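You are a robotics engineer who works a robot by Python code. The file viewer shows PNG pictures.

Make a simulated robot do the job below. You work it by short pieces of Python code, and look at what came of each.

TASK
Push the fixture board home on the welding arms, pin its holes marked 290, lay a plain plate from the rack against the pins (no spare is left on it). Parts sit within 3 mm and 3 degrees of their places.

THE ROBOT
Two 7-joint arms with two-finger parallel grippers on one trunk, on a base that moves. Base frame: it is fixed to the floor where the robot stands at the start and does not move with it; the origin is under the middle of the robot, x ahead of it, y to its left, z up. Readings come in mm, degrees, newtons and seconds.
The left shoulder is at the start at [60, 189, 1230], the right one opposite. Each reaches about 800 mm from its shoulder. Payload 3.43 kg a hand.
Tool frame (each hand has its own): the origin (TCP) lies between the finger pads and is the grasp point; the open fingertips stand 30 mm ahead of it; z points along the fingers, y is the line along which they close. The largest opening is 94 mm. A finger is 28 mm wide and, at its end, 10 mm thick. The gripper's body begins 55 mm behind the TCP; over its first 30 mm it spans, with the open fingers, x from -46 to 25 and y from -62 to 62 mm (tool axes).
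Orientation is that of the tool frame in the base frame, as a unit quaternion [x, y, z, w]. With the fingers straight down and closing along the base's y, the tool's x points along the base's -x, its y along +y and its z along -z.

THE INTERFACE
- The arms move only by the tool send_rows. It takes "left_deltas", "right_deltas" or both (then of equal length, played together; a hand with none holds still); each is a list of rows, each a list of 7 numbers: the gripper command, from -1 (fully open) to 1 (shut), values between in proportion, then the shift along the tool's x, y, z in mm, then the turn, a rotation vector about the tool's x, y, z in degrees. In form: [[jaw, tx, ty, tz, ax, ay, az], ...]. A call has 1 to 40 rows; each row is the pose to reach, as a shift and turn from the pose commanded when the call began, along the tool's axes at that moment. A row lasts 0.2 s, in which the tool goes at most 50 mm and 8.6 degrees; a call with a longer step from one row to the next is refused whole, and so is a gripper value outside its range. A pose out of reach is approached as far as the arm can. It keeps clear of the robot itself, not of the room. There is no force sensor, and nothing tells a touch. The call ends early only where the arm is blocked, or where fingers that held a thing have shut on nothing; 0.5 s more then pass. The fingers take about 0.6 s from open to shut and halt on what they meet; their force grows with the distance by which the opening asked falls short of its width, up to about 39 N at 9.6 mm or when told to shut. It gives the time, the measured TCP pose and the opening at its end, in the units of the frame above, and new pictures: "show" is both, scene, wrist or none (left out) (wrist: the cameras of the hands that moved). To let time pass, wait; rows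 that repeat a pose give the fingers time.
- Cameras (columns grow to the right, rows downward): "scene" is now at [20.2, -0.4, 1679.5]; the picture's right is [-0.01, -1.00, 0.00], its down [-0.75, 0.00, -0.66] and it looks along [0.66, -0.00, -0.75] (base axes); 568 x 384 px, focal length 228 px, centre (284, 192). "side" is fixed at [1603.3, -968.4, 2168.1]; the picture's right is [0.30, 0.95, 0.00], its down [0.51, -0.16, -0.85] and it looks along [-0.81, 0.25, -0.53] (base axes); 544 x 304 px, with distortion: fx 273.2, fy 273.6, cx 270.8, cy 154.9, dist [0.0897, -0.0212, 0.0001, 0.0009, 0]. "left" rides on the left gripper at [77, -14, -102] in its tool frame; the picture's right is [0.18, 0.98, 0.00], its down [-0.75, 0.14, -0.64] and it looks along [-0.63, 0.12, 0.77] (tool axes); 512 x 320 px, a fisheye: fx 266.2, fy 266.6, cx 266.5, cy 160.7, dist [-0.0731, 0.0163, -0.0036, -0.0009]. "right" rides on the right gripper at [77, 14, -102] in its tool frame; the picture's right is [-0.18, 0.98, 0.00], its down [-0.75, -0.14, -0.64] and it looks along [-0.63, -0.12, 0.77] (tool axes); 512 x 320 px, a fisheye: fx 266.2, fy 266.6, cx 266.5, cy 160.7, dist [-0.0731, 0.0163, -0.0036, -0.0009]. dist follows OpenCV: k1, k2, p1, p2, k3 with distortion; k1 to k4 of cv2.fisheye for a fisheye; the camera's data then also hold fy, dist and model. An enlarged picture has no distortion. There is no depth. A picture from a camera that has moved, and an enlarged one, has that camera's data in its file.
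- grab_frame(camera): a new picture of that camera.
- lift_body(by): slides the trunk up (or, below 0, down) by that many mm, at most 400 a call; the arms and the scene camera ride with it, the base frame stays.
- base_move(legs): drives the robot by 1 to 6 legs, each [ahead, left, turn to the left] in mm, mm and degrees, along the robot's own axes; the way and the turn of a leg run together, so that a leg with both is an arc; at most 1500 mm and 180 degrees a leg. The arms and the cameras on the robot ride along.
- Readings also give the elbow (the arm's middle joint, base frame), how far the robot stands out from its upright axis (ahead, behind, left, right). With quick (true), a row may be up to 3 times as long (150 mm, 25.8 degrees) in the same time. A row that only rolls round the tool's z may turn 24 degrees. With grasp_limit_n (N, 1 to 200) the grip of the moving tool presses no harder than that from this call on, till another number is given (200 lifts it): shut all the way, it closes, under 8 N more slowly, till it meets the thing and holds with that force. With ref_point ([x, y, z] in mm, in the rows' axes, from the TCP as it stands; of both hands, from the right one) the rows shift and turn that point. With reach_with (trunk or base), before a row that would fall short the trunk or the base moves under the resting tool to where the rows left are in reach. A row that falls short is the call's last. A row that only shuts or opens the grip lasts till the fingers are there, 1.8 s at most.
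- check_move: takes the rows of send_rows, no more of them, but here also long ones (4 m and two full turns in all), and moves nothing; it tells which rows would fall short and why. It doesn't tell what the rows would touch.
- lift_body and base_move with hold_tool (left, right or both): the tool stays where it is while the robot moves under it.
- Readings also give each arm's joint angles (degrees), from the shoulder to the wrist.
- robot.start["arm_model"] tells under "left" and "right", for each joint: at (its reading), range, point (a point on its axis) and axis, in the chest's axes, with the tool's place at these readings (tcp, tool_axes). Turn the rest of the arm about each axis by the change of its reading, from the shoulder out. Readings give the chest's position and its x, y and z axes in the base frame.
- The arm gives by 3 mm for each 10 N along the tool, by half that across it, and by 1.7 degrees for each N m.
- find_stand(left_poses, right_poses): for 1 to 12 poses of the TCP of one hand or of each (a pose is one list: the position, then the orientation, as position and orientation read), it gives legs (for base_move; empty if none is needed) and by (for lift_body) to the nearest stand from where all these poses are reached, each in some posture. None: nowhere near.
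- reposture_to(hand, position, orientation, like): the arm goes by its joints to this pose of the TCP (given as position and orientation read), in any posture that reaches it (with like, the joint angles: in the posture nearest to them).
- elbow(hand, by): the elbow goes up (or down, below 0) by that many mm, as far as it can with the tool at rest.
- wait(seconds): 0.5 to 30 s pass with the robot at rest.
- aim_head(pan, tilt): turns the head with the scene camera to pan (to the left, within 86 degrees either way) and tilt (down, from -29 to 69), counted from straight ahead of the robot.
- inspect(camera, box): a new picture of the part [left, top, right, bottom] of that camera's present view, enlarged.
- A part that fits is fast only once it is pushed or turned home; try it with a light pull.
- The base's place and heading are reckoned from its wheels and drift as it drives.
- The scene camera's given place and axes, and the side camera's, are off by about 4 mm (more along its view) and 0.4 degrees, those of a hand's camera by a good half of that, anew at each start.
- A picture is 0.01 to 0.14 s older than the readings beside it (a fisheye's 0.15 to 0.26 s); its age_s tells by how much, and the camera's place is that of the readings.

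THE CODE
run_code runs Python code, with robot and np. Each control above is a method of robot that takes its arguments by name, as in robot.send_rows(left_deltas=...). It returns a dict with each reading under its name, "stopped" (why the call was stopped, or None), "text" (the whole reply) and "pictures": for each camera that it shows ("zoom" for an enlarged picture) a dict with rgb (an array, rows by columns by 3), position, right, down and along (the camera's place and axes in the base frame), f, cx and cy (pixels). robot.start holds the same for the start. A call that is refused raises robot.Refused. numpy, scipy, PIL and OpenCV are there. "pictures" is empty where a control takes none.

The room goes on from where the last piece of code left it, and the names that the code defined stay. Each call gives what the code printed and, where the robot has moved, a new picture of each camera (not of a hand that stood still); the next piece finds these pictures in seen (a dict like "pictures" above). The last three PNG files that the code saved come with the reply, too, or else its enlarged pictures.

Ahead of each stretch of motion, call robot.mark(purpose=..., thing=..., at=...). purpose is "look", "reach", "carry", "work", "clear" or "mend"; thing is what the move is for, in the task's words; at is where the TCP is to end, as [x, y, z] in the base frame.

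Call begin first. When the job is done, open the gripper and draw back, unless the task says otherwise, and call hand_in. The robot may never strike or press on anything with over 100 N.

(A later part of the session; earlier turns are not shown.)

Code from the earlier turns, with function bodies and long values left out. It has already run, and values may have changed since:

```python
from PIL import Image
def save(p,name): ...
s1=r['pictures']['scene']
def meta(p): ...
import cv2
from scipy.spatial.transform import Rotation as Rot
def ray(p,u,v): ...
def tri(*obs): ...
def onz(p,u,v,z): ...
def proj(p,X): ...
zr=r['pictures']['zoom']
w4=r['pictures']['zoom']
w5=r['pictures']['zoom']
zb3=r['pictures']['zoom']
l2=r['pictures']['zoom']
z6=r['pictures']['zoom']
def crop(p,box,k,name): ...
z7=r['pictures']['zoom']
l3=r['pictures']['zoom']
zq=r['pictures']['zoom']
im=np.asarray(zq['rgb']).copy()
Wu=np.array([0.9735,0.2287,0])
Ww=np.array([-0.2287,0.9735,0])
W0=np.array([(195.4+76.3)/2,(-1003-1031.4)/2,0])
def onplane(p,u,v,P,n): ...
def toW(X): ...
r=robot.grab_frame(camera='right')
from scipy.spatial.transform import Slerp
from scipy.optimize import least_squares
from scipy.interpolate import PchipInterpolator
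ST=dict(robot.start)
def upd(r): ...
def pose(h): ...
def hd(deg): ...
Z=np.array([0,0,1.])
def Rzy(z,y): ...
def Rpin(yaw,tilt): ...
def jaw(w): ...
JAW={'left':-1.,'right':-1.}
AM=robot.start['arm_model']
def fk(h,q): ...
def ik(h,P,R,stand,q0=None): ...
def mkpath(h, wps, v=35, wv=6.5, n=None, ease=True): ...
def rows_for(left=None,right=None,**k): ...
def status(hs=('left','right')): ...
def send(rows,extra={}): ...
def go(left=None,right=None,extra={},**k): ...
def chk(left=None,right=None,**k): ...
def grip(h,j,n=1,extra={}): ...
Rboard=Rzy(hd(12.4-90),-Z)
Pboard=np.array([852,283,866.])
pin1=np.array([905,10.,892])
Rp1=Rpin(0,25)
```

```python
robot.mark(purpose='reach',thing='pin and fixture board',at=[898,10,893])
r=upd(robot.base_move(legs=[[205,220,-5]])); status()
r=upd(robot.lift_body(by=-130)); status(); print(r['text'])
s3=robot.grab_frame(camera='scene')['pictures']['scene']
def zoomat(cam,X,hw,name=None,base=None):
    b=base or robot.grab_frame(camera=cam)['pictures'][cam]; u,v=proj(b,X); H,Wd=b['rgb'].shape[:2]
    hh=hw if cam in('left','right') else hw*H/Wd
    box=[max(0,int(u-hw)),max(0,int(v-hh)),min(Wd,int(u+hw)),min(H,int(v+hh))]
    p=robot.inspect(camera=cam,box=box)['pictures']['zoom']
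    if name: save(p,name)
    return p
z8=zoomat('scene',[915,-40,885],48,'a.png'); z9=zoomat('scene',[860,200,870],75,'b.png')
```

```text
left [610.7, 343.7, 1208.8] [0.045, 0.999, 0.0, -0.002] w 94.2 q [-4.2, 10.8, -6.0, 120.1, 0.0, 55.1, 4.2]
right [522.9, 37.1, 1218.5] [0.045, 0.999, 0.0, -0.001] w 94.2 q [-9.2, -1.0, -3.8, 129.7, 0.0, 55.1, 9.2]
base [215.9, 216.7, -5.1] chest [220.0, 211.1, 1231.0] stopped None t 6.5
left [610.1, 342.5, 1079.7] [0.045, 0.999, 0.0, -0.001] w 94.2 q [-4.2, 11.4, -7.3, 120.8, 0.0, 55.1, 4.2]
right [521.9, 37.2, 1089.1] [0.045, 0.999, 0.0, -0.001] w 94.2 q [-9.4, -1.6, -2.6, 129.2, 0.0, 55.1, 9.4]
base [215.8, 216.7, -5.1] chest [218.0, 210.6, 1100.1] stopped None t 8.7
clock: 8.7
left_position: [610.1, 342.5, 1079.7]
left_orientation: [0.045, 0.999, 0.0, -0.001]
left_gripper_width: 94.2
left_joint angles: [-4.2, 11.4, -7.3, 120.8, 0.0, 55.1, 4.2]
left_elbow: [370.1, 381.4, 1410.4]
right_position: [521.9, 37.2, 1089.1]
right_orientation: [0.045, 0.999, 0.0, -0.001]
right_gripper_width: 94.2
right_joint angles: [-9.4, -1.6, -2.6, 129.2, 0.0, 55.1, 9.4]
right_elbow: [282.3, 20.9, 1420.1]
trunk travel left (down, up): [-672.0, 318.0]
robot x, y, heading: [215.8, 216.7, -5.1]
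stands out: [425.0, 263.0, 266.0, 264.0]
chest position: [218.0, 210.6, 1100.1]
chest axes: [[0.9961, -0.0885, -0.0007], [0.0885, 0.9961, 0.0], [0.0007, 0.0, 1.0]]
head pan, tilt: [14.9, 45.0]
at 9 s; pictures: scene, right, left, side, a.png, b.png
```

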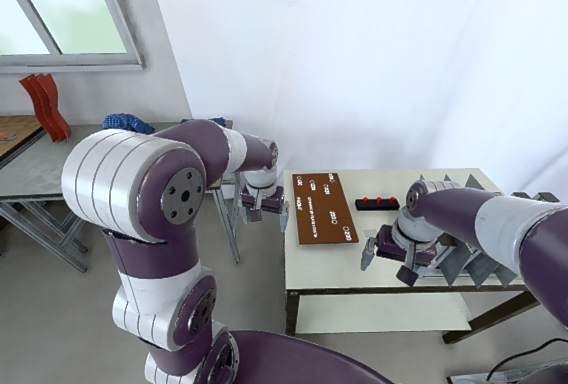

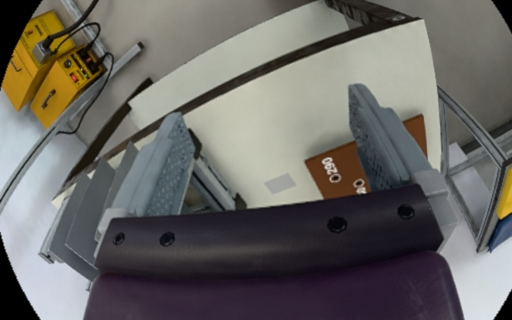

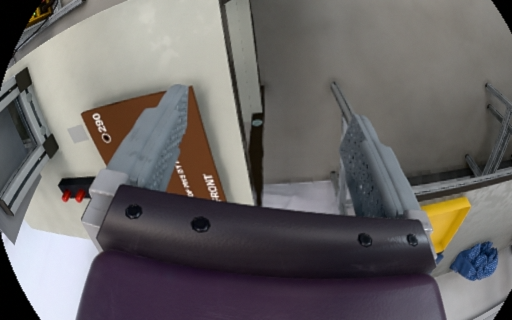

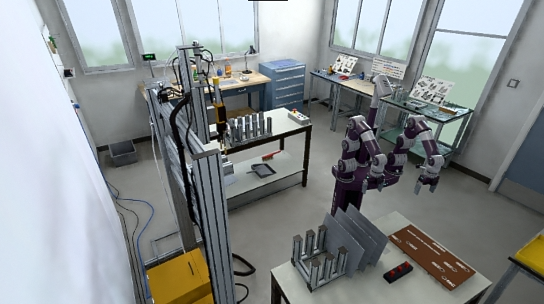

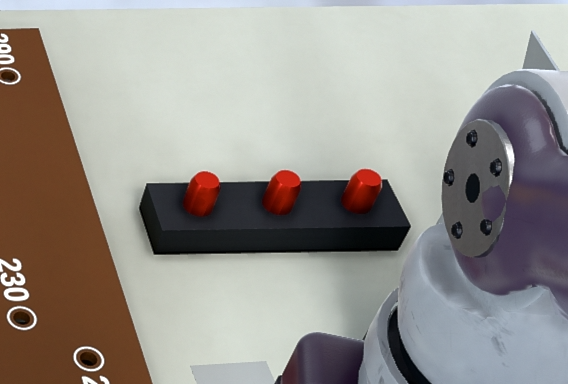

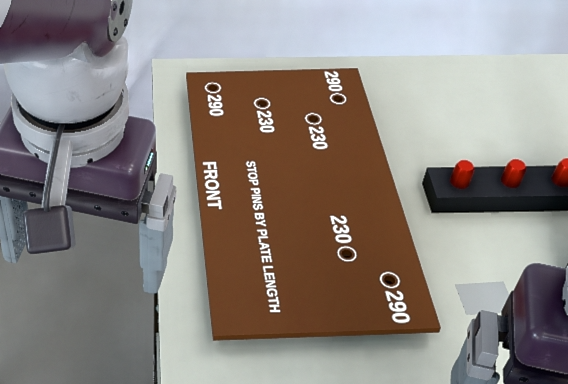

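```python
B={n:onz(z9,*a,870) for n,a in dict(FL=(186.5,72),FR=(358,68),NR=(440,327.5),NL=(212,335),a=(212.5,87.5),b=(338,99),c=(389.5,280),d=(262,103.5),e=(313.5,119),f=(346.5,253.5)).items()}
for n,x in B.items(): print(n,x)
C=(B['FL']+B['FR']+B['NR']+B['NL'])/4; ud=(B['FL']+B['FR']-B['NL']-B['NR'])/2; wd=(B['FL']+B['NL']-B['FR']-B['NR'])/2
print(C,np.linalg.norm(ud),np.linalg.norm(wd),np.degrees(np.arctan2(ud[1],ud[0])),np.degrees(np.arctan2(wd[1],wd[0])))
ud/=np.linalg.norm(ud); wd/=np.linalg.norm(wd)
for n,x in B.items(): print(n,round((x-C)@ud,1),round((x-C)@wd,1))
print([onz(z8,*a,892) for a in[(207,178),(288,177),(368,176)]])
print('table edge',onz(z9,152,59,842),onz(z9,161,380,842))
print(meta(z9))
Rp1=Rpin(0,25)
r=chk(right=[([860,10,985],Rp1,jaw(50))])
# left: joint-space path to the pre-grasp
stand=(215.8,216.7,-5.1,1100)
Ppre=Pboard+hd(102.4)*90
qg,e,_=ik('left',Ppre,Rboard,stand,[0,60,0,40,-90,-90,90]); print(qg,e)
q0=np.array(ST['left_joint angles'])
Rb=Rot.from_matrix(np.array(ST['chest axes']).T); o=np.array(ST['chest position'])
for t in np.linspace(0,1,11):
    p,Rm,pts=fk('left',q0+(qg-q0)*t); print(round(t,1),Rb.apply(p)+o,np.round(Rb.apply(Rm[:,2])*100),q0+(qg-q0)*t)
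```

```text
FL [1037.9  330.1  870. ]
FR [1081.   124.6  870. ]
NR [720.   47.6 870. ]
NL [676.4 253.5 870. ]
a [1015.1  295.4  870. ]
b [1020.   147.4  870. ]
c [766.4  92.4 870. ]
d [996.9 234.8 870. ]
e [980.7 174.3 870. ]
f [791.6 133.8 870. ]
[878.8 188.9 870. ] 369.310928790728 210.2290038068789 12.005550604914633 101.90492662190825
FL 185.0 105.3
FR 184.4 -104.6
NR -184.7 -105.6
NL -184.6 104.9
a 155.4 76.1
b 129.4 -69.8
c -130.1 -71.2
d 125.1 20.5
e 96.6 -35.3
f -96.7 -36.0
[array([914.7,  14.9, 892. ]), array([925. , -39.2, 892. ]), array([935.2, -92.7, 892. ])]
table edge [1088.4  381.6  842. ] [639.1 294.4 842. ]
{'position': [240.5, 230.7, 1555.3], 'right': [0.1703, -0.9854, -0.0002], 'down': [-0.6973, -0.1204, -0.7066], 'along': [0.6962, 0.1204, -0.7076], 'f': 865.1, 'cx': 155.3, 'cy': 140.9, 'age_s': 0.045}
13 rows: every row is in reach
[ 24.3  92.1   4.8  40.5 -95.  -94.6 132.5] 0.0036177718801273127
0.0 [ 608.4  342.  1080.7] [   0.   -0. -100.] [ -4.2  11.4  -7.3 120.8   0.   55.1   4.2]
0.1 [ 705.3  369.  1067.5] [ 25.   8. -96.] [ -1.4  19.5  -6.1 112.8  -9.5  40.1  17. ]
0.2 [ 794.2  390.5 1059.6] [ 48.  11. -87.] [  1.5  27.5  -4.9 104.7 -19.   25.2  29.9]
0.3 [ 870.2  403.4 1053.4] [ 67.   8. -74.] [  4.3  35.6  -3.7  96.7 -28.5  10.2  42.7]
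0.4 [ 929.   406.4 1044.5] [ 81.  -2. -59.] [  7.2  43.7  -2.5  88.7 -38.   -4.8  55.5]
0.5 [ 967.3  400.7 1029.6] [ 88. -17. -45.] [ 10.   51.8  -1.3  80.6 -47.5 -19.7  68.3]
0.6 [ 982.9  389.2 1007. ] [ 87. -36. -33.] [ 12.9  59.8  -0.1  72.6 -57.  -34.7  81.2]
0.7 [975.1 375.9 976.8] [ 80. -56. -23.] [ 15.7  67.9   1.1  64.6 -66.5 -49.7  94. ]
0.8 [944.7 365.  940.8] [ 65. -75. -15.] [ 18.6  76.    2.4  56.6 -76.  -64.6 106.8]
0.9 [894.7 360.3 902.4] [ 45. -89.  -8.] [ 21.4  84.    3.6  48.5 -85.5 -79.6 119.6]
1.0 [829.6 364.5 865.7] [ 22. -98.  -0.] [ 24.3  92.1   4.8  40.5 -95.  -94.6 132.5]
at 9 s; pictures: scene, side
```

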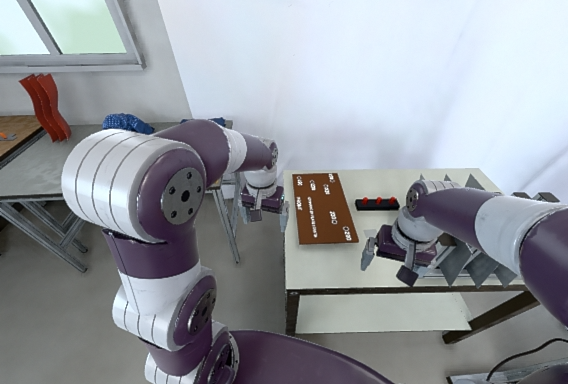

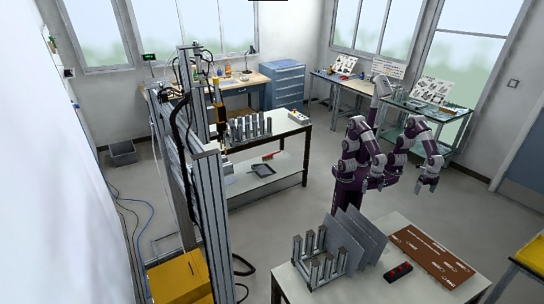

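```python
pin1=np.array([913,14.,892]); Rp1=Rpin(0,25)
robot.mark(purpose='reach',thing='first pin',at=[905,14,900])
go(right=[([760,20,1050],Rpin(-1,19),jaw(65)),([868,14,985],Rp1,jaw(48))])
def cam(h): return robot.grab_frame(camera=h)['pictures'][h]
ra=zoomat('right',[920,-20,875],70,'a.png'); ra_pose=pose('right'); print(meta(ra))
```

```text
right [868.0, 13.5, 985.7] [-0.001, 0.976, -0.001, 0.218] w 46.9 q [-4.6, 51.1, -2.5, 71.6, 0.2, 34.5, -0.7]
base [215.8, 216.7, -5.1] chest [219.9, 211.3, 1100.5] stopped None t 12.7
{'position': [754.7, 27.6, 1046.2], 'right': [0.1656, 0.9832, 0.0763], 'down': [0.4099, -0.1389, 0.9015], 'along': [0.897, -0.1181, -0.4261], 'f': 735.2, 'cx': 390.1, 'cy': 566.6, 'age_s': 0.198}
at 13 s; pictures: scene, right, side, a.png
```

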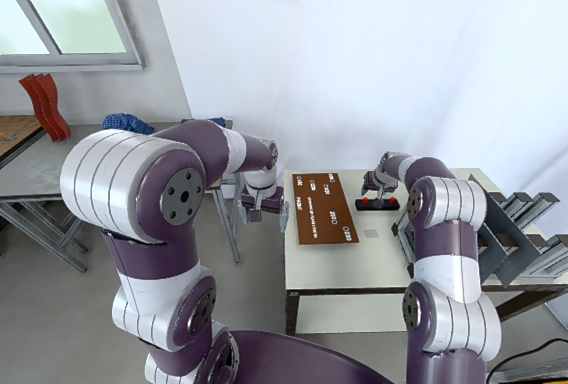

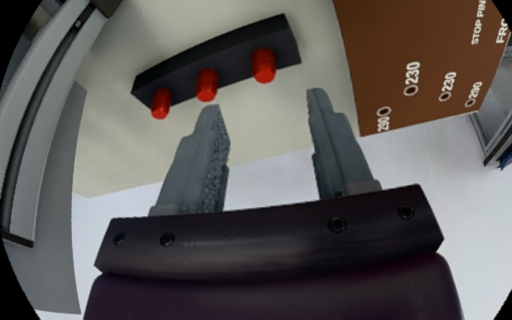

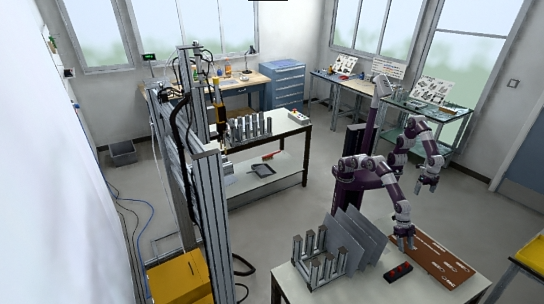

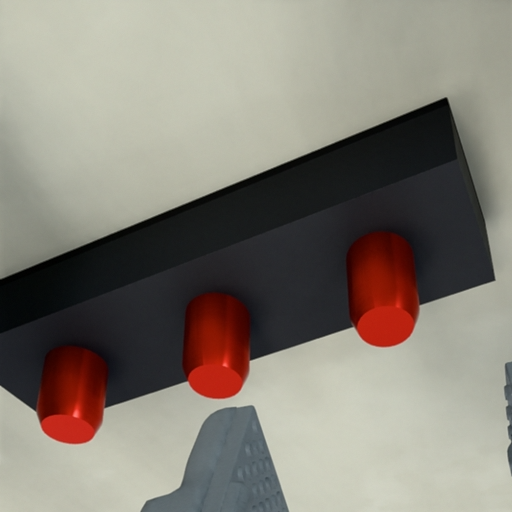

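```python
from scipy import ndimage as ndi
def redcontour(p,seed):
    im=np.asarray(p['rgb']).astype(float); k=3
    im=cv2.resize(im,None,fx=k,fy=k,interpolation=cv2.INTER_LINEAR)
    m=((im[...,0]>1.75*im[...,1])&(im[...,0]>1.5*im[...,2])&(im[...,0]>20))
    m=ndi.binary_fill_holes(ndi.binary_opening(m,iterations=2)); lab,n=ndi.label(m)
    cs=ndi.center_of_mass(m,lab,range(1,n+1)); sz=ndi.sum(m,lab,range(1,n+1))
    i=np.argmin([np.hypot(c[1]/k-seed[0],c[0]/k-seed[1])+(1e4 if s<1500 else 0) for c,s in zip(cs,sz)])+1
    ys,xs=np.nonzero(lab==i); pts=cv2.convexHull(np.c_[xs,ys].astype(np.int32))[:,0]
    return (pts+.5)/k
def projN(p,X):
    d=np.array(X)-p['position']; zc=d@p['along']; return np.c_[p['cx']+p['f']*(d@p['right'])/zc,p['cy']+p['f']*(d@p['down'])/zc]
TH=np.linspace(0,2*np.pi,96,endpoint=False); DIRS=np.c_[np.cos(TH[::2]),np.sin(TH[::2])]
def circ(c,r,ax=Z):
    ax=np.array(ax,float)/np.linalg.norm(ax); e1=np.cross(ax,[1,0,0.]);e1/=np.linalg.norm(e1);e2=np.cross(ax,e1)
    return np.array(c)+r*(np.outer(np.cos(TH),e1)+np.outer(np.sin(TH),e2))
def pinpts(top,r=10,h=30,r2=8,ch=7,ax=Z):
    ax=np.array(ax,float)/np.linalg.norm(ax)
    return np.vstack([circ(top,r2,ax),circ(top-ax*ch,r,ax),circ(top-ax*h,r,ax)])
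def sup(P): return (P@DIRS.T).max(0)
def overlay(p,ptsets,name,k=2):
    im=cv2.resize(np.asarray(p['rgb']).astype(np.uint8),None,fx=k,fy=k,interpolation=cv2.INTER_CUBIC)
    for X in ptsets:
        for u,v in projN(p,np.atleast_2d(X)):
            if abs(u)<5000 and abs(v)<5000: cv2.circle(im,(int(u*k),int(v*k)),1,(0,255,0),-1)
    Image.fromarray(im).save(name)
cs=[redcontour(ra,s) for s in[(383,290),(216,345),(72,395)]]
def f(x): return np.concatenate([sup(projN(ra,pinpts(np.array([x[2*i],x[2*i+1],x[6]]),10,x[7],x[8],x[9])))-sup(cs[i]) for i in range(3)])
s=least_squares(f,[913,14,923,-40,933,-94,892,30,8,7]); print(s.x,np.std(s.fun)); x=s.x
print('spacing',np.hypot(x[0]-x[4],x[1]-x[5])/2)
overlay(ra,[pinpts(np.array([x[2*i],x[2*i+1],x[6]]),10,x[7],x[8],x[9]) for i in range(3)],'a.png')
print(tri((ra,385,327),(z8,207,178)))
rb_=zoomat('right',[990,200,870],75,'b.png')
```

```text
[911.7  11.5 921.6 -42.3 931.6 -95.9 897.9  26.3   7.9   6.7] 0.4499923009172772
spacing 54.63804737561699
(array([933.7,   9. , 875.2]), [1.3, 1.3])
at 13 s; pictures: a.png, b.png
```

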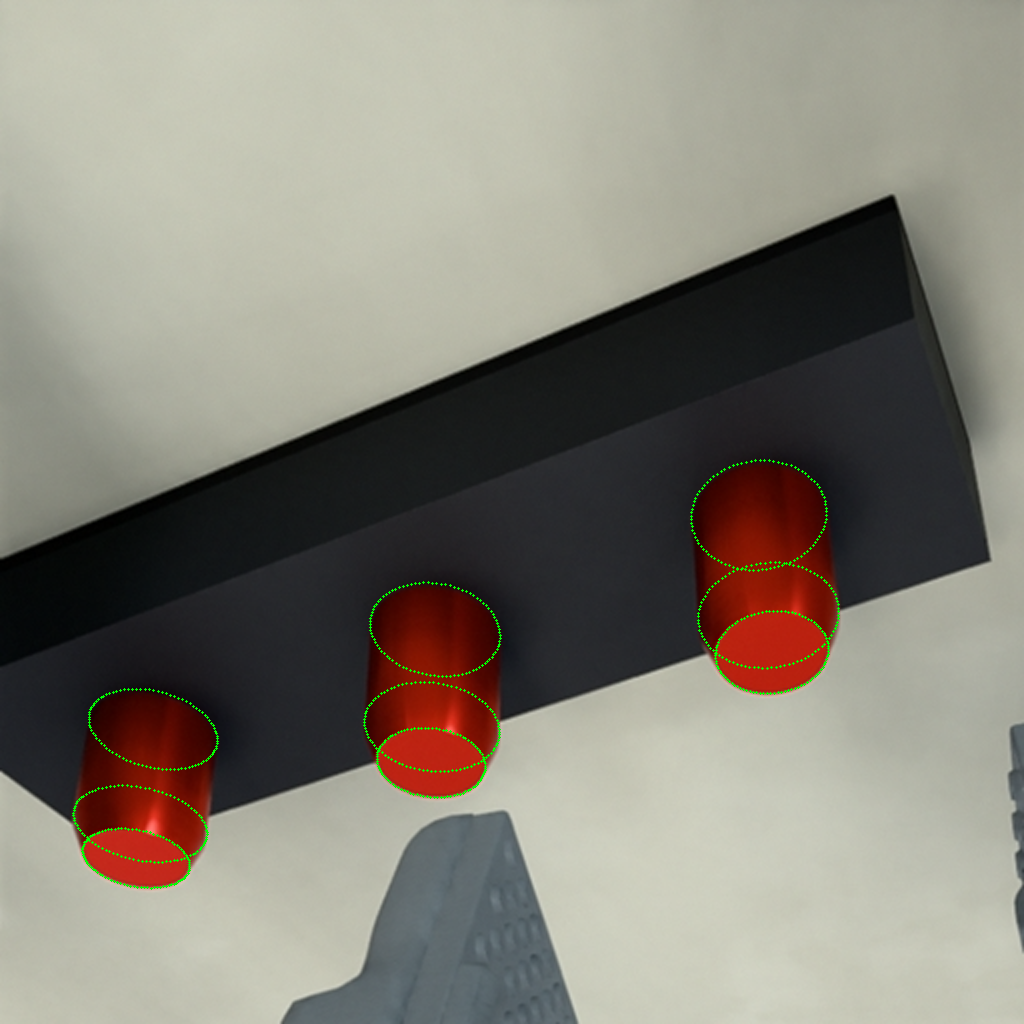

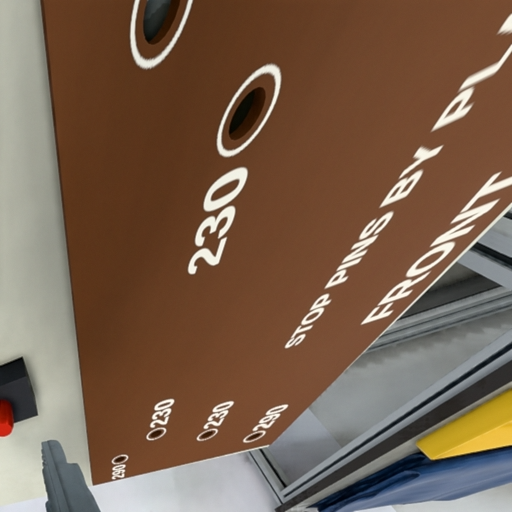

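```python
def tw(h,x): P,R=pose(h); return P+R.apply(x)
def wt(h,X): P,R=pose(h); return R.inv().apply(np.array(X)-P)
FT={}
ims=[]
for h in('right','left'):
    w=ST[h+'_gripper_width']; row=[]
    for sg in(-1,1):
        p=zoomat(h,tw(h,[0,sg*w/2,22]),25); FT[h,sg]=(p,pose(h),w)
        im=np.asarray(p['rgb']).copy()
        for x in(-14,-7,0,7,14):
            for z in (30,20,10,0):
                u,v=projN(p,[tw(h,[x,sg*w/2,z])])[0]; cv2.circle(im,(int(round(u)),int(round(v))),1,(255,0,0),-1)
        row.append(im)
    Image.fromarray(np.hstack(row)).resize((1536,768),Image.BICUBIC).save(h+'_t.png')
```

```text
at 13 s; pictures: right_t.png, left_t.png
```

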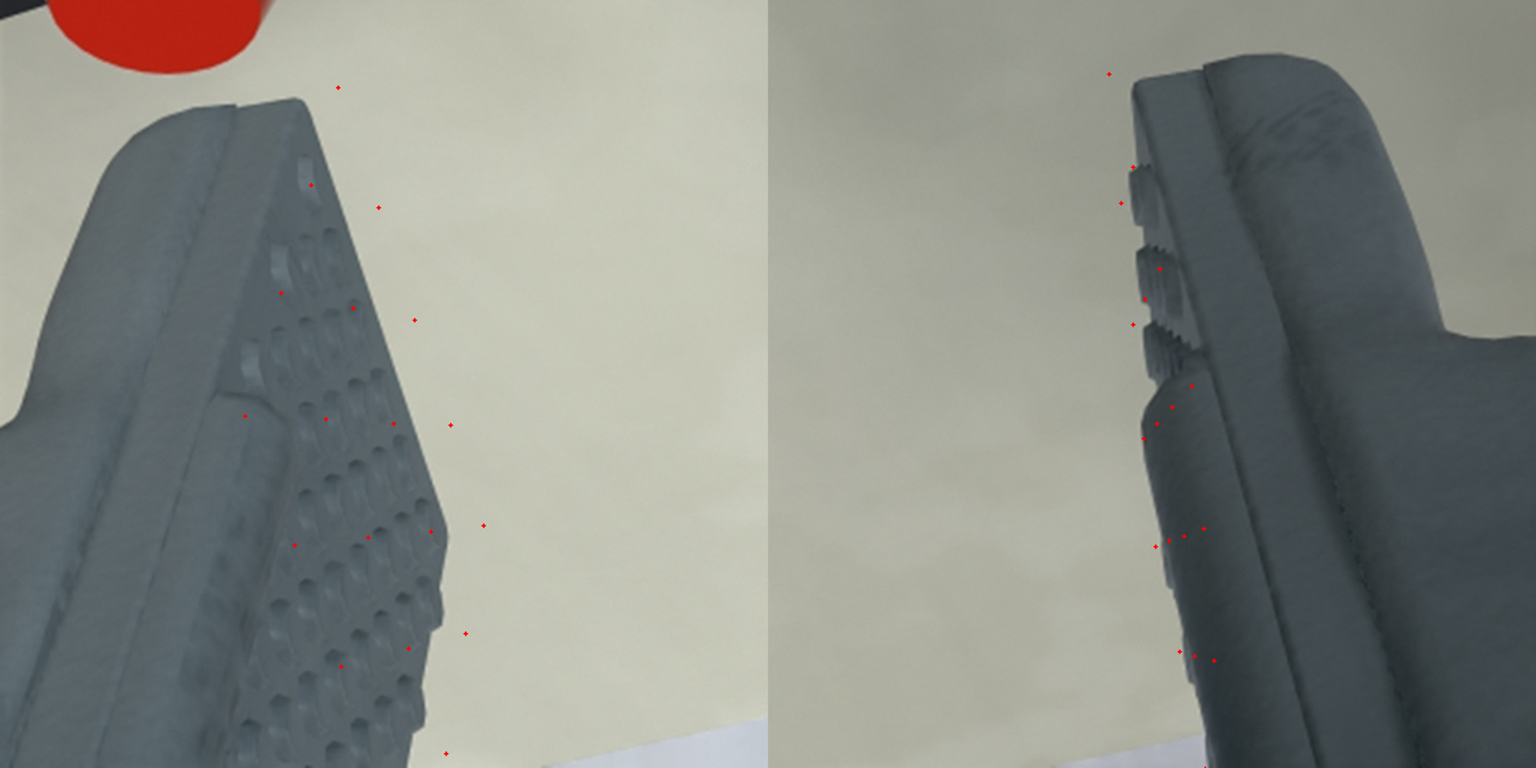

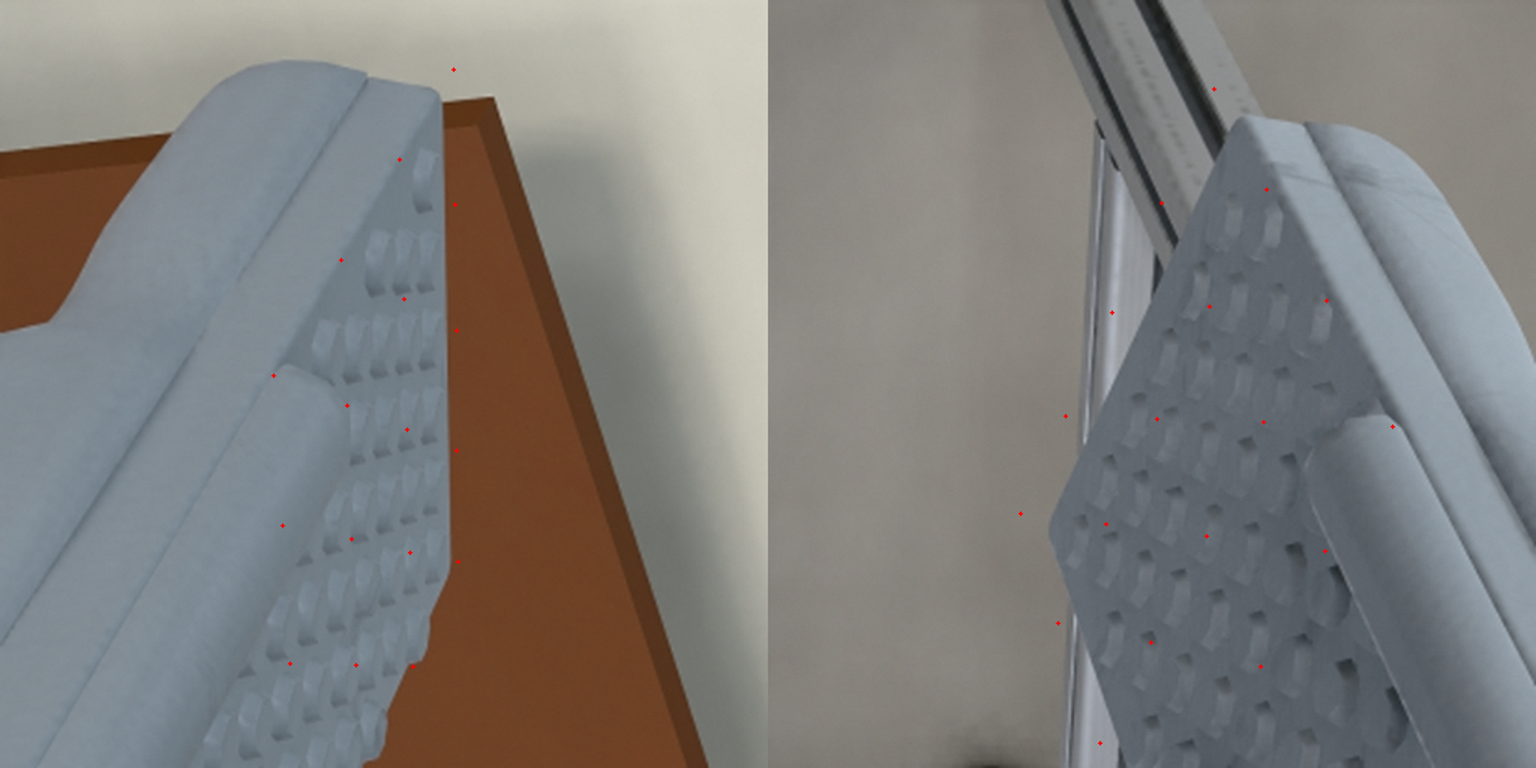

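```python
go(right=[([901,11.7,940],Rp1,jaw(44))])
rb=zoomat('right',[911.7,11.5,885],55,'a.png')
c2=redcontour(rb,proj(rb,[911.7,11.5,885]))
def f(x): return np.concatenate([sup(projN(p,pinpts(x[:3],x[3],x[4],x[5],x[6])))-sup(c) for p,c in((ra,cs[0]),(rb,c2))])
s=least_squares(f,[912,11,897,10,26,8,7]); print(np.round(s.x,2).tolist(),np.std(s.fun))
def fitpin(p,guess,free_axis=False):
    c=redcontour(p,proj(p,np.array(guess)-13*Z))
    def f(x): return sup(projN(p,pinpts(x[:3],10,26.2,7.9,6.7,[x[3],x[4],1] if free_axis else Z)))-sup(c)
    s=least_squares(f,list(guess)+([0,0] if free_axis else []),loss='soft_l1'); return s.x,np.std(s.fun)
print(fitpin(ra,[912,11,897]),fitpin(rb,[912,11,897]))
```

```text
right [899.1, 11.9, 940.0] [0.0, 0.976, 0.003, 0.216] w 43.9 q [-4.3, 62.7, -3.8, 59.4, 1.2, 36.8, -1.6]
base [215.8, 216.7, -5.1] chest [220.0, 211.3, 1100.5] stopped None t 13.8
[925.72, 9.74, 884.65, 11.09, 29.06, 8.75, 7.33] 0.9434488804677633
(array([910.7,  11.6, 898.8]), np.float64(0.4144686175425841)) (array([911.5,  11.2, 896.3]), np.float64(0.5183084187074144))
at 14 s; pictures: scene, right, side, a.png
```

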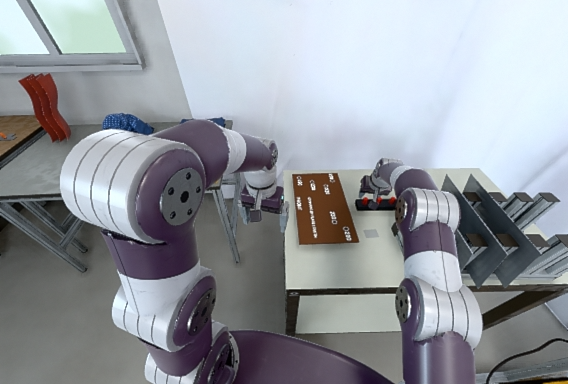

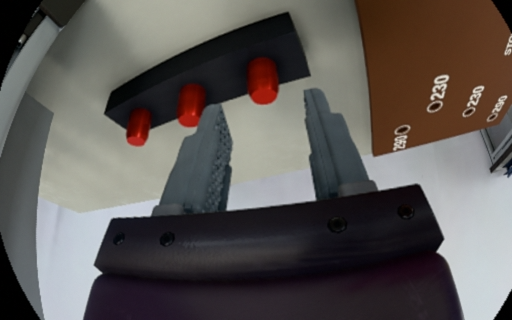

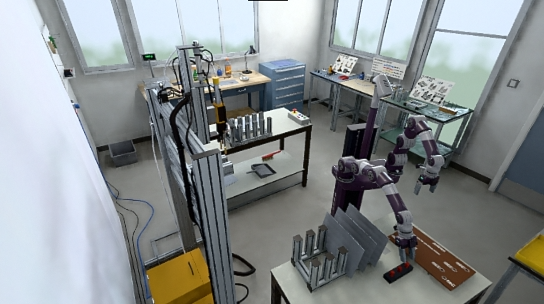

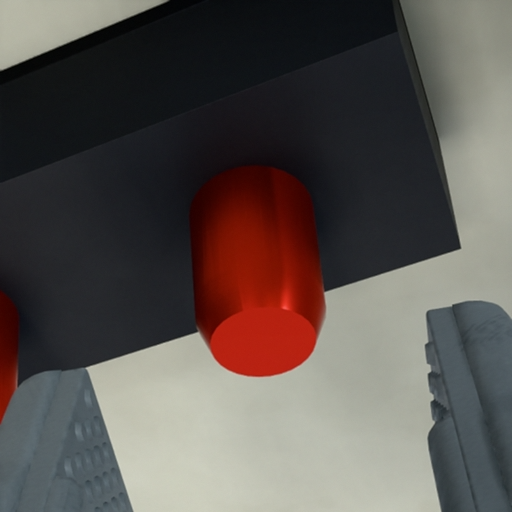

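```python
top=np.array([911.5,11.2,896.3]); Rn=pose('right')[1]
rows=rows_for(right=[(top+[-8,0,10.6],Rn,jaw(34))],v=14)
rows['right'].append([1.0]+rows['right'][-1][1:])
send(rows)
rc=zoomat('right',top-13*Z,50,'a.png'); x,e=fitpin(rc,top); print(x,e,wt('right',x))
overlay(rc,[pinpts(x,10,26.2,7.9,6.7)],'a.png')
```

```text
right [904.5, 11.0, 907.2] [0.0, 0.976, -0.001, 0.217] w 18.4 q [-4.5, 66.7, -2.8, 57.0, 0.4, 33.9, -1.0]
base [215.8, 216.6, -5.1] chest [220.0, 211.2, 1100.5] stopped None t 15.2
[909.9  12.2 898.5] 7.085102619233017 [-1.2  1.2 10.2]
at 15 s; pictures: scene, right, side, a.png
```

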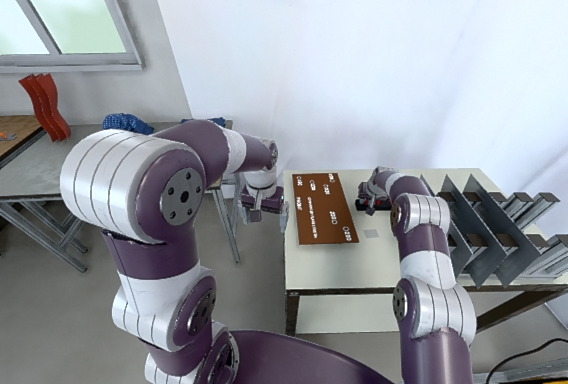

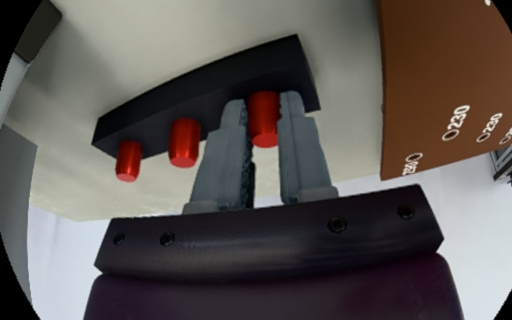

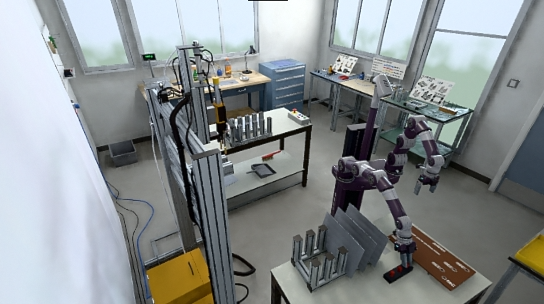

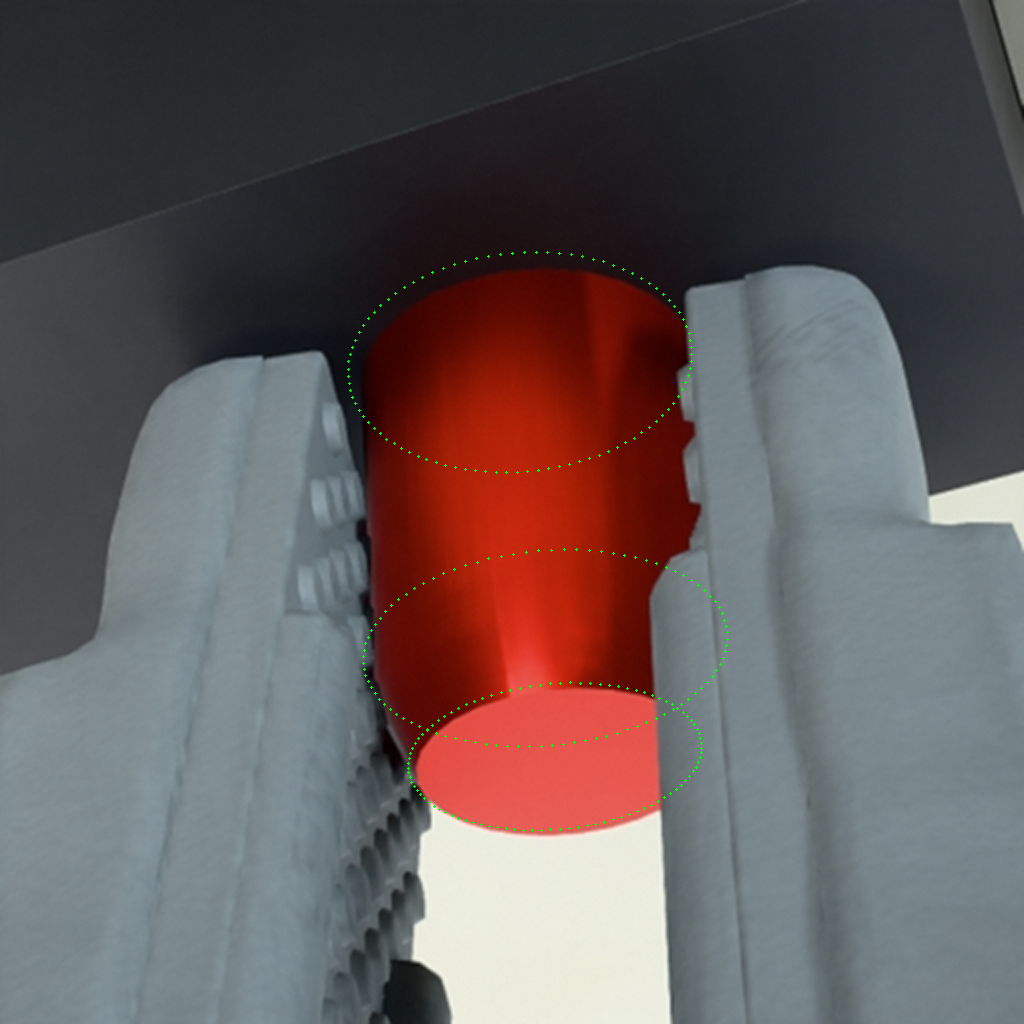

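```python
PIN_T={'right':wt('right',top)}; PIN_AX={'right':pose('right')[1].inv().apply(Z)}; print(PIN_T,PIN_AX)
def rel(f,l,z):
    x,y,h=ST['robot x, y, heading']; return np.array([x,y,0])+hd(h)*f+hd(h+90)*l+Z*z
def curstand(): return tuple(ST['robot x, y, heading'])+(ST['chest position'][2],)
def jpath(h,Pg,Rg,q0guess,jg,nw=12,lead=0.0):
    qg,e,_=ik(h,Pg,Rg,curstand(),q0guess); q0=np.array(ST[h+'_joint angles'])
    Rb=Rot.from_matrix(np.array(ST['chest axes']).T); o=np.array(ST['chest position'])
    def F(t):
        tt=np.r_[[t-lead*t*(1-t)]*4,[t]*3]
        p,Rm,_=fk(h,q0+(qg-q0)*tt); return Rb.apply(p)+o,Rb*Rot.from_matrix(Rm)
    e0=pose(h)[0]-F(0)[0]; e1=Pg-F(1)[0]; out=[]
    for t in np.linspace(0,1,nw+1)[1:]:
        p,R=F(t); out.append((p+e0*(1-t)+e1*t,R,JAW[h]+(jg-JAW[h])*t))
    out[-1]=(np.array(Pg),Rg,jg); print('goal q',qg,round(e,1))
    return out
Fc=np.array([856.,290.,0]); wb=hd(102); ub=hd(12); Rboard=Rzy(-wb,-Z)
Ppre=Fc+wb*85+Z*880
lw=jpath('left',Ppre,Rboard,[24,92,5,40,-95,-95,132],jaw(24),lead=0.7)
for w in lw: print(w[0])
Pr,Rr=pose('right')
rw=[(Pr+Z*25,Rr),(Pr+Z*50,Rr),(Pr+[-60,0,120],Rr),(rel(350,-215,1100),Rpin(-5,25))]
r=chk(left=lw,right=rw); print(r.keys())
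```

```text
{'right': array([-1.7,  0.2, 12.8])} {'right': array([-0.4, -0. , -0.9])}
goal q [ 24.3  91.4   4.1  39.8 -95.1 -95.1 134.5] 0.0
[ 670.7  359.  1080. ]
[ 731.7  368.  1088.1]
[ 790.2  369.9 1100. ]
[ 843.4  365.4 1111.3]
[ 888.6  356.3 1118.1]
[ 923.9  345.1 1116.5]
[ 947.4  335.  1104. ]
[ 957.6  328.9 1079.1]
[ 952.8  329.1 1042. ]
[931.8 337.  994.2]
[893.7 352.4 938.8]
[838.3 373.1 880. ]
30 rows: left hand would fall short: row 22, 23, 24, 25, 26, 27, 28, 29, 30 (row 22: joint 4, 6 at its end (1 is at the shoulder); short by 10.0 mm and 3.0 degrees; another posture of the arm reaches the last pose; with reach_with the robot looks for a place from which the rows are in reach)
dict_keys(['stopped', 'text', 'left hand would fall short', 'pictures'])
at 15 s; pictures: scene, side
```

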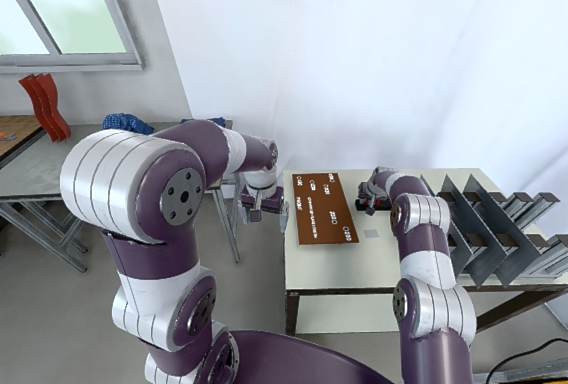

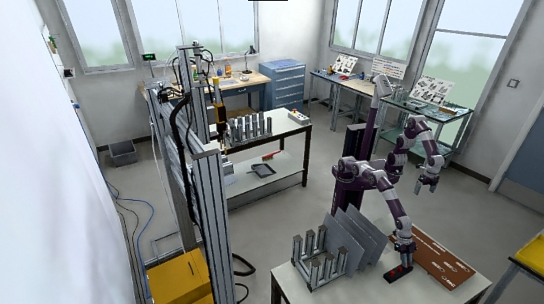

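```python
def jpath(h,Pg,Rg,q0guess,jg,nw=12,lead=0.0,j5=(0,1)):
    qg,e,_=ik(h,Pg,Rg,curstand(),q0guess); q0=np.array(ST[h+'_joint angles'])
    Rb=Rot.from_matrix(np.array(ST['chest axes']).T); o=np.array(ST['chest position'])
    def F(t):
        tt=np.r_[[t-lead*t*(1-t)]*4,[t]*3]; tt[4]=np.clip((t-j5[0])/(j5[1]-j5[0]),0,1)
        p,Rm,_=fk(h,q0+(qg-q0)*tt); return Rb.apply(p)+o,Rb*Rot.from_matrix(Rm)
    e0=pose(h)[0]-F(0)[0]; e1=Pg-F(1)[0]; out=[]
    for t in np.linspace(0,1,nw+1)[1:]:
        p,R=F(t); out.append((p+e0*(1-t)+e1*t,R,JAW[h]+(jg-JAW[h])*t))
    out[-1]=(np.array(Pg),Rg,jg); print('goal q',qg,round(e,1))
    return out
for lead in (0.3,):
  for a in (0.33,0.417,0.5):
    lw=jpath('left',Ppre,Rboard,[24,92,5,40,-95,-95,132],jaw(24),lead=lead,j5=(a,1))
    print(np.array([w[0] for w in lw]).T)
    r=chk(left=lw,right=rw)
```

```text
goal q [ 24.3  91.4   4.1  39.8 -95.1 -95.1 134.5] 0.0
[[ 680.1  748.7  814.   873.7  925.   964.2  988.3  994.9  982.7  951.5  902.4  838.3]
 [ 344.3  350.3  362.   379.7  396.8  401.5  396.4  385.5  373.7  365.7  365.   373.1]
 [1072.8 1071.6 1074.3 1079.6 1085.6 1087.3 1079.7 1059.9 1027.3  983.6  932.8  880. ]]
33 rows: left hand would fall short: row 25, 26, 27, 28, 29, 30, 31, 32, 33 (row 25: joint 4, 6 at its end (1 is at the shoulder); short by 11.0 mm and 4.0 degrees; another posture of the arm reaches the last pose; with reach_with the robot looks for a place from which the rows are in reach)
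goal q [ 24.3  91.4   4.1  39.8 -95.1 -95.1 134.5] 0.0
[[ 680.1  748.7  814.   873.7  925.3  966.2  992.7 1001.3  990.   957.9  906.4  838.3]
 [ 344.3  350.3  362.   379.5  402.5  413.9  411.3  399.3  383.9  371.5  367.   373.1]
 [1072.8 1071.6 1074.3 1079.6 1086.1 1090.5 1086.5 1069.3 1037.2  991.7  937.2  880. ]]
35 rows: left hand would fall short: row 27, 28, 29, 30, 31, 32, 33, 34, 35 (row 27: joint 4, 6 at its end (1 is at the shoulder); short by 18.0 mm and 5.0 degrees; another posture of the arm reaches the last pose; with reach_with the robot looks for a place from which the rows are in reach)
goal q [ 24.3  91.4   4.1  39.8 -95.1 -95.1 134.5] 0.0
[[ 680.1  748.7  814.   873.7  925.3  966.7  996.  1007.6  998.1  965.7  911.3  838.3]
 [ 344.3  350.3  362.   379.5  402.5  430.5  431.9  418.8  398.6  379.8  369.8  373.1]
 [1072.8 1071.6 1074.3 1079.6 1086.1 1092.  1092.5 1079.5 1049.  1001.8  942.9  880. ]]
37 rows: left hand would fall short: row 29, 30, 31, 32, 33, 34, 35, 36, 37 (row 29: joint 4, 6 at its end (1 is at the shoulder); short by 23.0 mm and 6.0 degrees; another posture of the arm reaches the last pose; with reach_with the robot looks for a place from which the rows are in reach)
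at 15 s; pictures: scene, side
```

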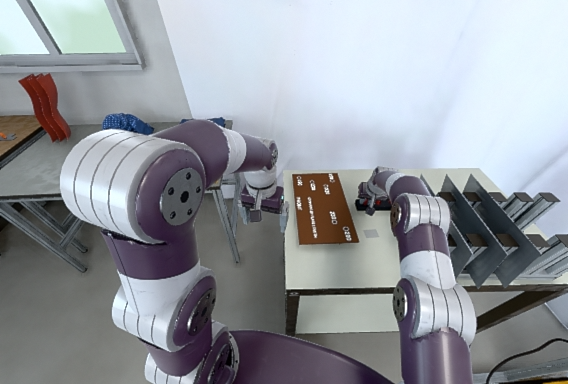

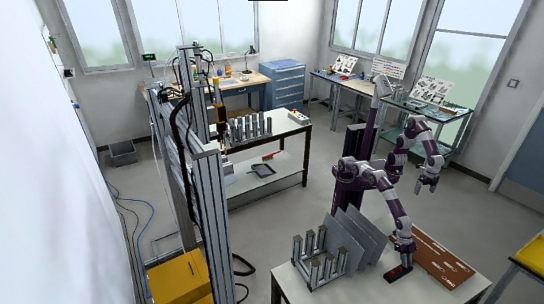

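```python
robot.mark(purpose='carry',thing='first pin',at=rel(350,-215,1100).tolist())
Pr,Rr=pose('right')
rows=rows_for(right=[(Pr+Z*22,Rr),(Pr+Z*50,Rr),(Pr+[-60,0,120],Rr),(rel(350,-215,1100),Rpin(-5,25))])
first=[[1.0]+Rr.inv().apply(Z*d).tolist()+[0,0,0] for d in(4,)]
rows['right']=first+rows['right']
n=len(rows['right']); rows['left']=[[-1+(jaw(26)+1)*(i+1)/n,0,0,0,0,0,0] for i in range(n)]
print(np.array([Rr.apply(x[1:4]) for x in rows['right']])[:6])
send(rows)
rd=zoomat('right',tw('right',PIN_T['right']-25*PIN_AX['right']),60,'a.png')
```

```text
[[ -0.   -0.    4. ]
 [ -0.   -0.   12.6]
 [ -0.    0.   38.2]
 [ -4.3  -0.   67.2]
 [-25.   -0.   94.3]
 [-51.9  -0.  115.3]]
right [546.5, -29.0, 1100.6] [0.042, 0.976, -0.006, 0.213] w 18.4 q [6.7, -15.8, 5.7, 135.6, 6.5, 30.2, -11.8]
left [610.5, 343.9, 1079.2] [0.045, 0.999, 0.001, -0.002] w 26.1 q [-4.2, 11.5, -7.1, 120.7, -0.1, 55.1, 4.2]
base [215.8, 216.7, -5.1] chest [218.9, 211.4, 1101.2] stopped None t 19.2
at 19 s; pictures: scene, right, left, side, a.png
```

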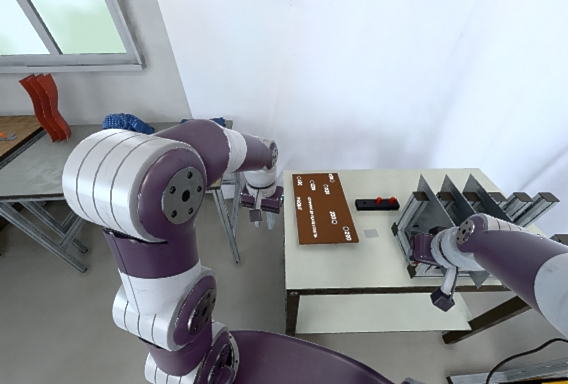

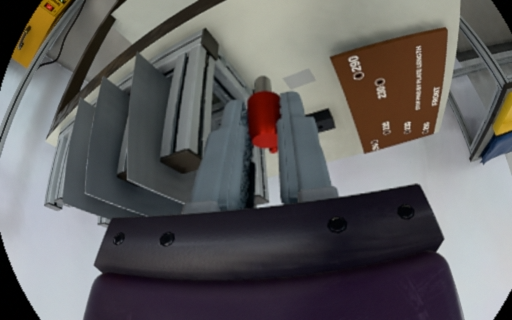

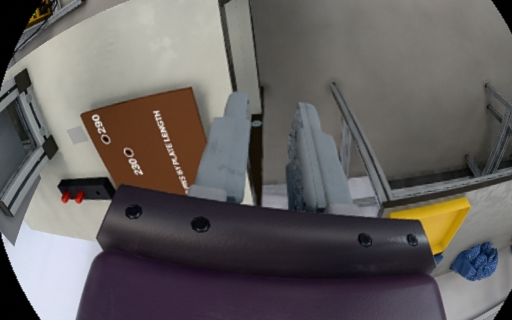

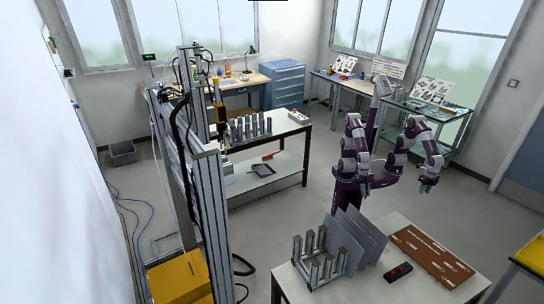

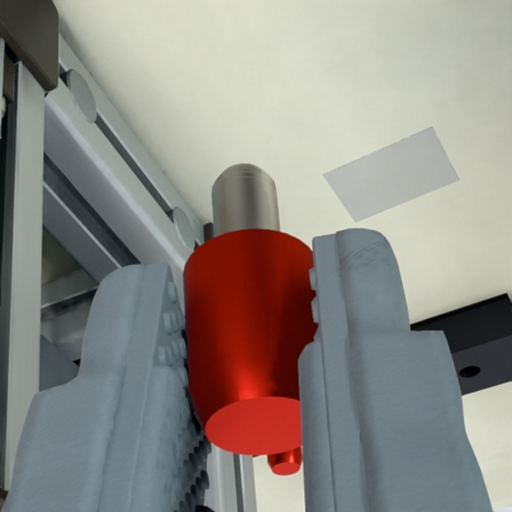

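```python
Fc=np.array([854.,289.,0])
robot.mark(purpose='reach',thing='fixture board',at=(Fc-wb*6+Z*869).tolist())
Ppre=Fc+wb*92+Z*886
qg,e,_=ik('left',Ppre,Rboard,curstand(),[24,92,5,40,-95,-95,132])
r=upd(robot.reposture_to(hand='left',position=Ppre.tolist(),orientation=Rboard.as_quat().tolist(),like=qg.tolist())); status()
la=zoomat('left',Fc+Z*865,95,'a.png'); print(meta(la))
z10=zoomat('scene',[850,270,870],80,'b.png')
```

```text
left [834.7, 379.8, 885.6] [0.075, -0.702, 0.704, -0.074] w 26.1 q [25.5, 90.6, 3.1, 41.7, -95.8, -96.0, 134.4]
right [546.4, -27.7, 1100.1] [0.042, 0.976, -0.006, 0.213] w 18.4 q [6.6, -15.0, 3.8, 136.9, 6.4, 29.9, -11.7]
base [215.8, 216.7, -5.1] chest [220.1, 212.6, 1102.1] stopped None t 23.1
{'position': [739.3, 463.6, 898.5], 'right': [-0.1809, -0.0427, -0.9825], 'down': [0.6023, 0.785, -0.145], 'along': [0.7775, -0.618, -0.1163], 'f': 557.3, 'cx': 180.8, 'cy': 461.6, 'age_s': 0.197}
at 23 s; pictures: scene, left, side, a.png, b.png
```

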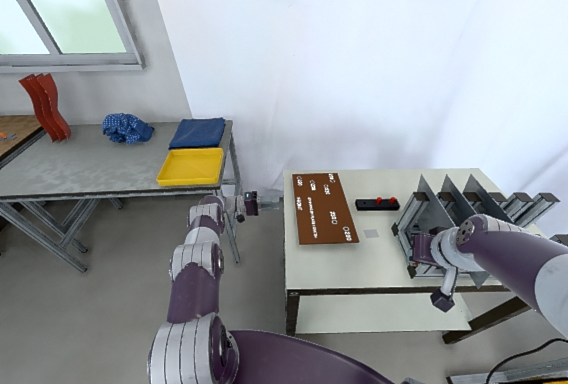

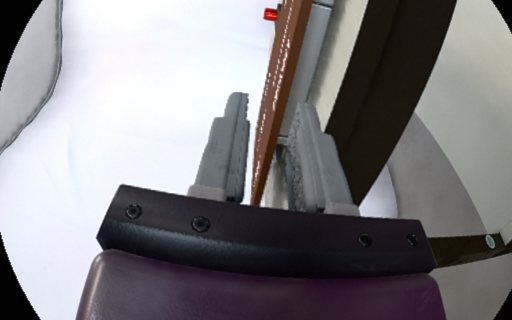

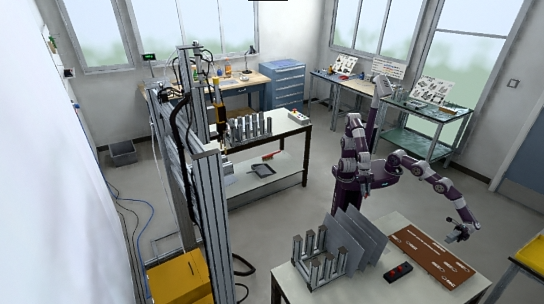

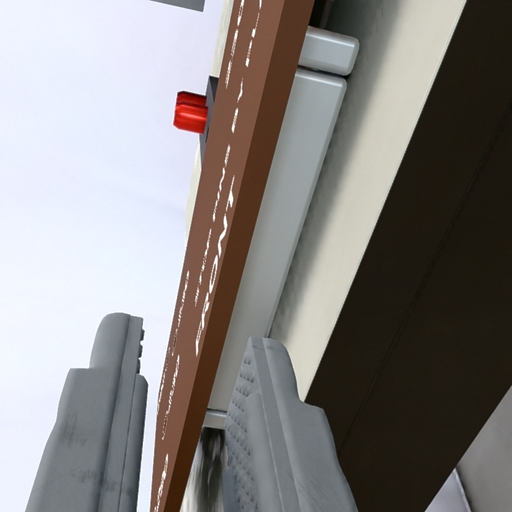

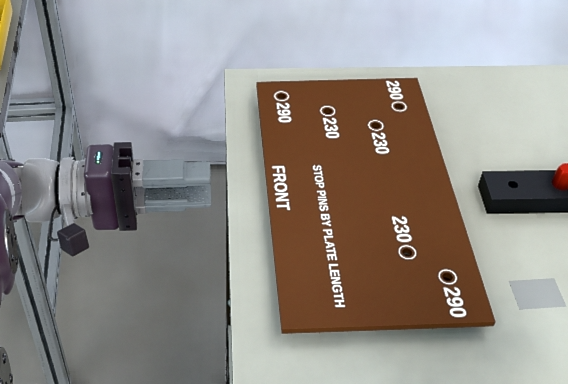

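```python
def toB(X): d=np.array(X)-Fc; return np.array([d@ub,d@wb,d[2]])
for n,a,w in [('top edge',(283,5),0),('top edge',(222,240),0),('top edge',(160,505),0),('bot edge',(314,5),0),('bot edge',(251,240),0),('bot edge',(179,505),0),('table edge',(465,2),46),('table edge',(305,398),45)]:
    print(n,toB(onplane(la,*a,Fc+wb*w,wb)))
for z in (842,845,847):
    print(z,[toB(onz(la,*a,z)) for a in[(347,82),(269,335),(359,43),(351,72)]])
print([toB(onz(z10,*a,872)) for a in[(256,82),(281,328),(417,78),(495,321)]],[toB(onz(z10,*a,844)) for a in[(225,69),(232,380)]])
print('fingertip proj',proj(z10,tw('left',[14,-23,30])),proj(z10,tw('left',[-14,-23,30])),proj(z10,tw('left',[14,23,30])))
r=robot.inspect(camera='left',box=[265,0,365,100]); lb=r['pictures']['zoom']; Image.fromarray(lb['rgb']).rotate(-90).resize((1024,1024),Image.BICUBIC).save('a.png')
r=robot.inspect(camera='left',box=[240,100,320,180]); lc=r['pictures']['zoom']; Image.fromarray(lc['rgb']).rotate(-90).save('b.png')
re_=zoomat('right',[790,230,860],60,'c.png')
```

```text
top edge [-78.7  -0.  871.8]
top edge [-15.1   0.  873.5]
top edge [113.7  -0.  873.8]
bot edge [-80.2  -0.  863.5]
bot edge [-17.   -0.  863.8]
bot edge [112.   -0.  864.7]
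table edge [-85.4  46.  841.5]
table edge [ 14.   45.  841.8]
842 [array([-64.2, -24.6, 842. ]), array([ 26.2, -21.3, 842. ]), array([-74.6, -25. , 842. ]), array([-67. , -23.6, 842. ])]
845 [array([-64.8, -13. , 845. ]), array([ 20.8,  -9.8, 845. ]), array([-74.6, -13.4, 845. ]), array([-67.5, -12. , 845. ])]
847 [array([-65.3,  -5.2, 847. ]), array([ 17.2,  -2.2, 847. ]), array([-74.7,  -5.6, 847. ]), array([-67.8,  -4.3, 847. ])]
[array([184.8,   3.2, 872. ]), array([-182. ,    2.2,  872. ]), array([ 184.8, -206.2,  872. ]), array([-182.1, -207.9,  872. ])] [array([246.2,  41.1, 844. ]), array([-220.2,   51.3,  844. ])]
fingertip proj [213.5 177.1] [212.8 158.5] [214.1 204.9]
at 23 s; pictures: a.png, b.png, c.png
```

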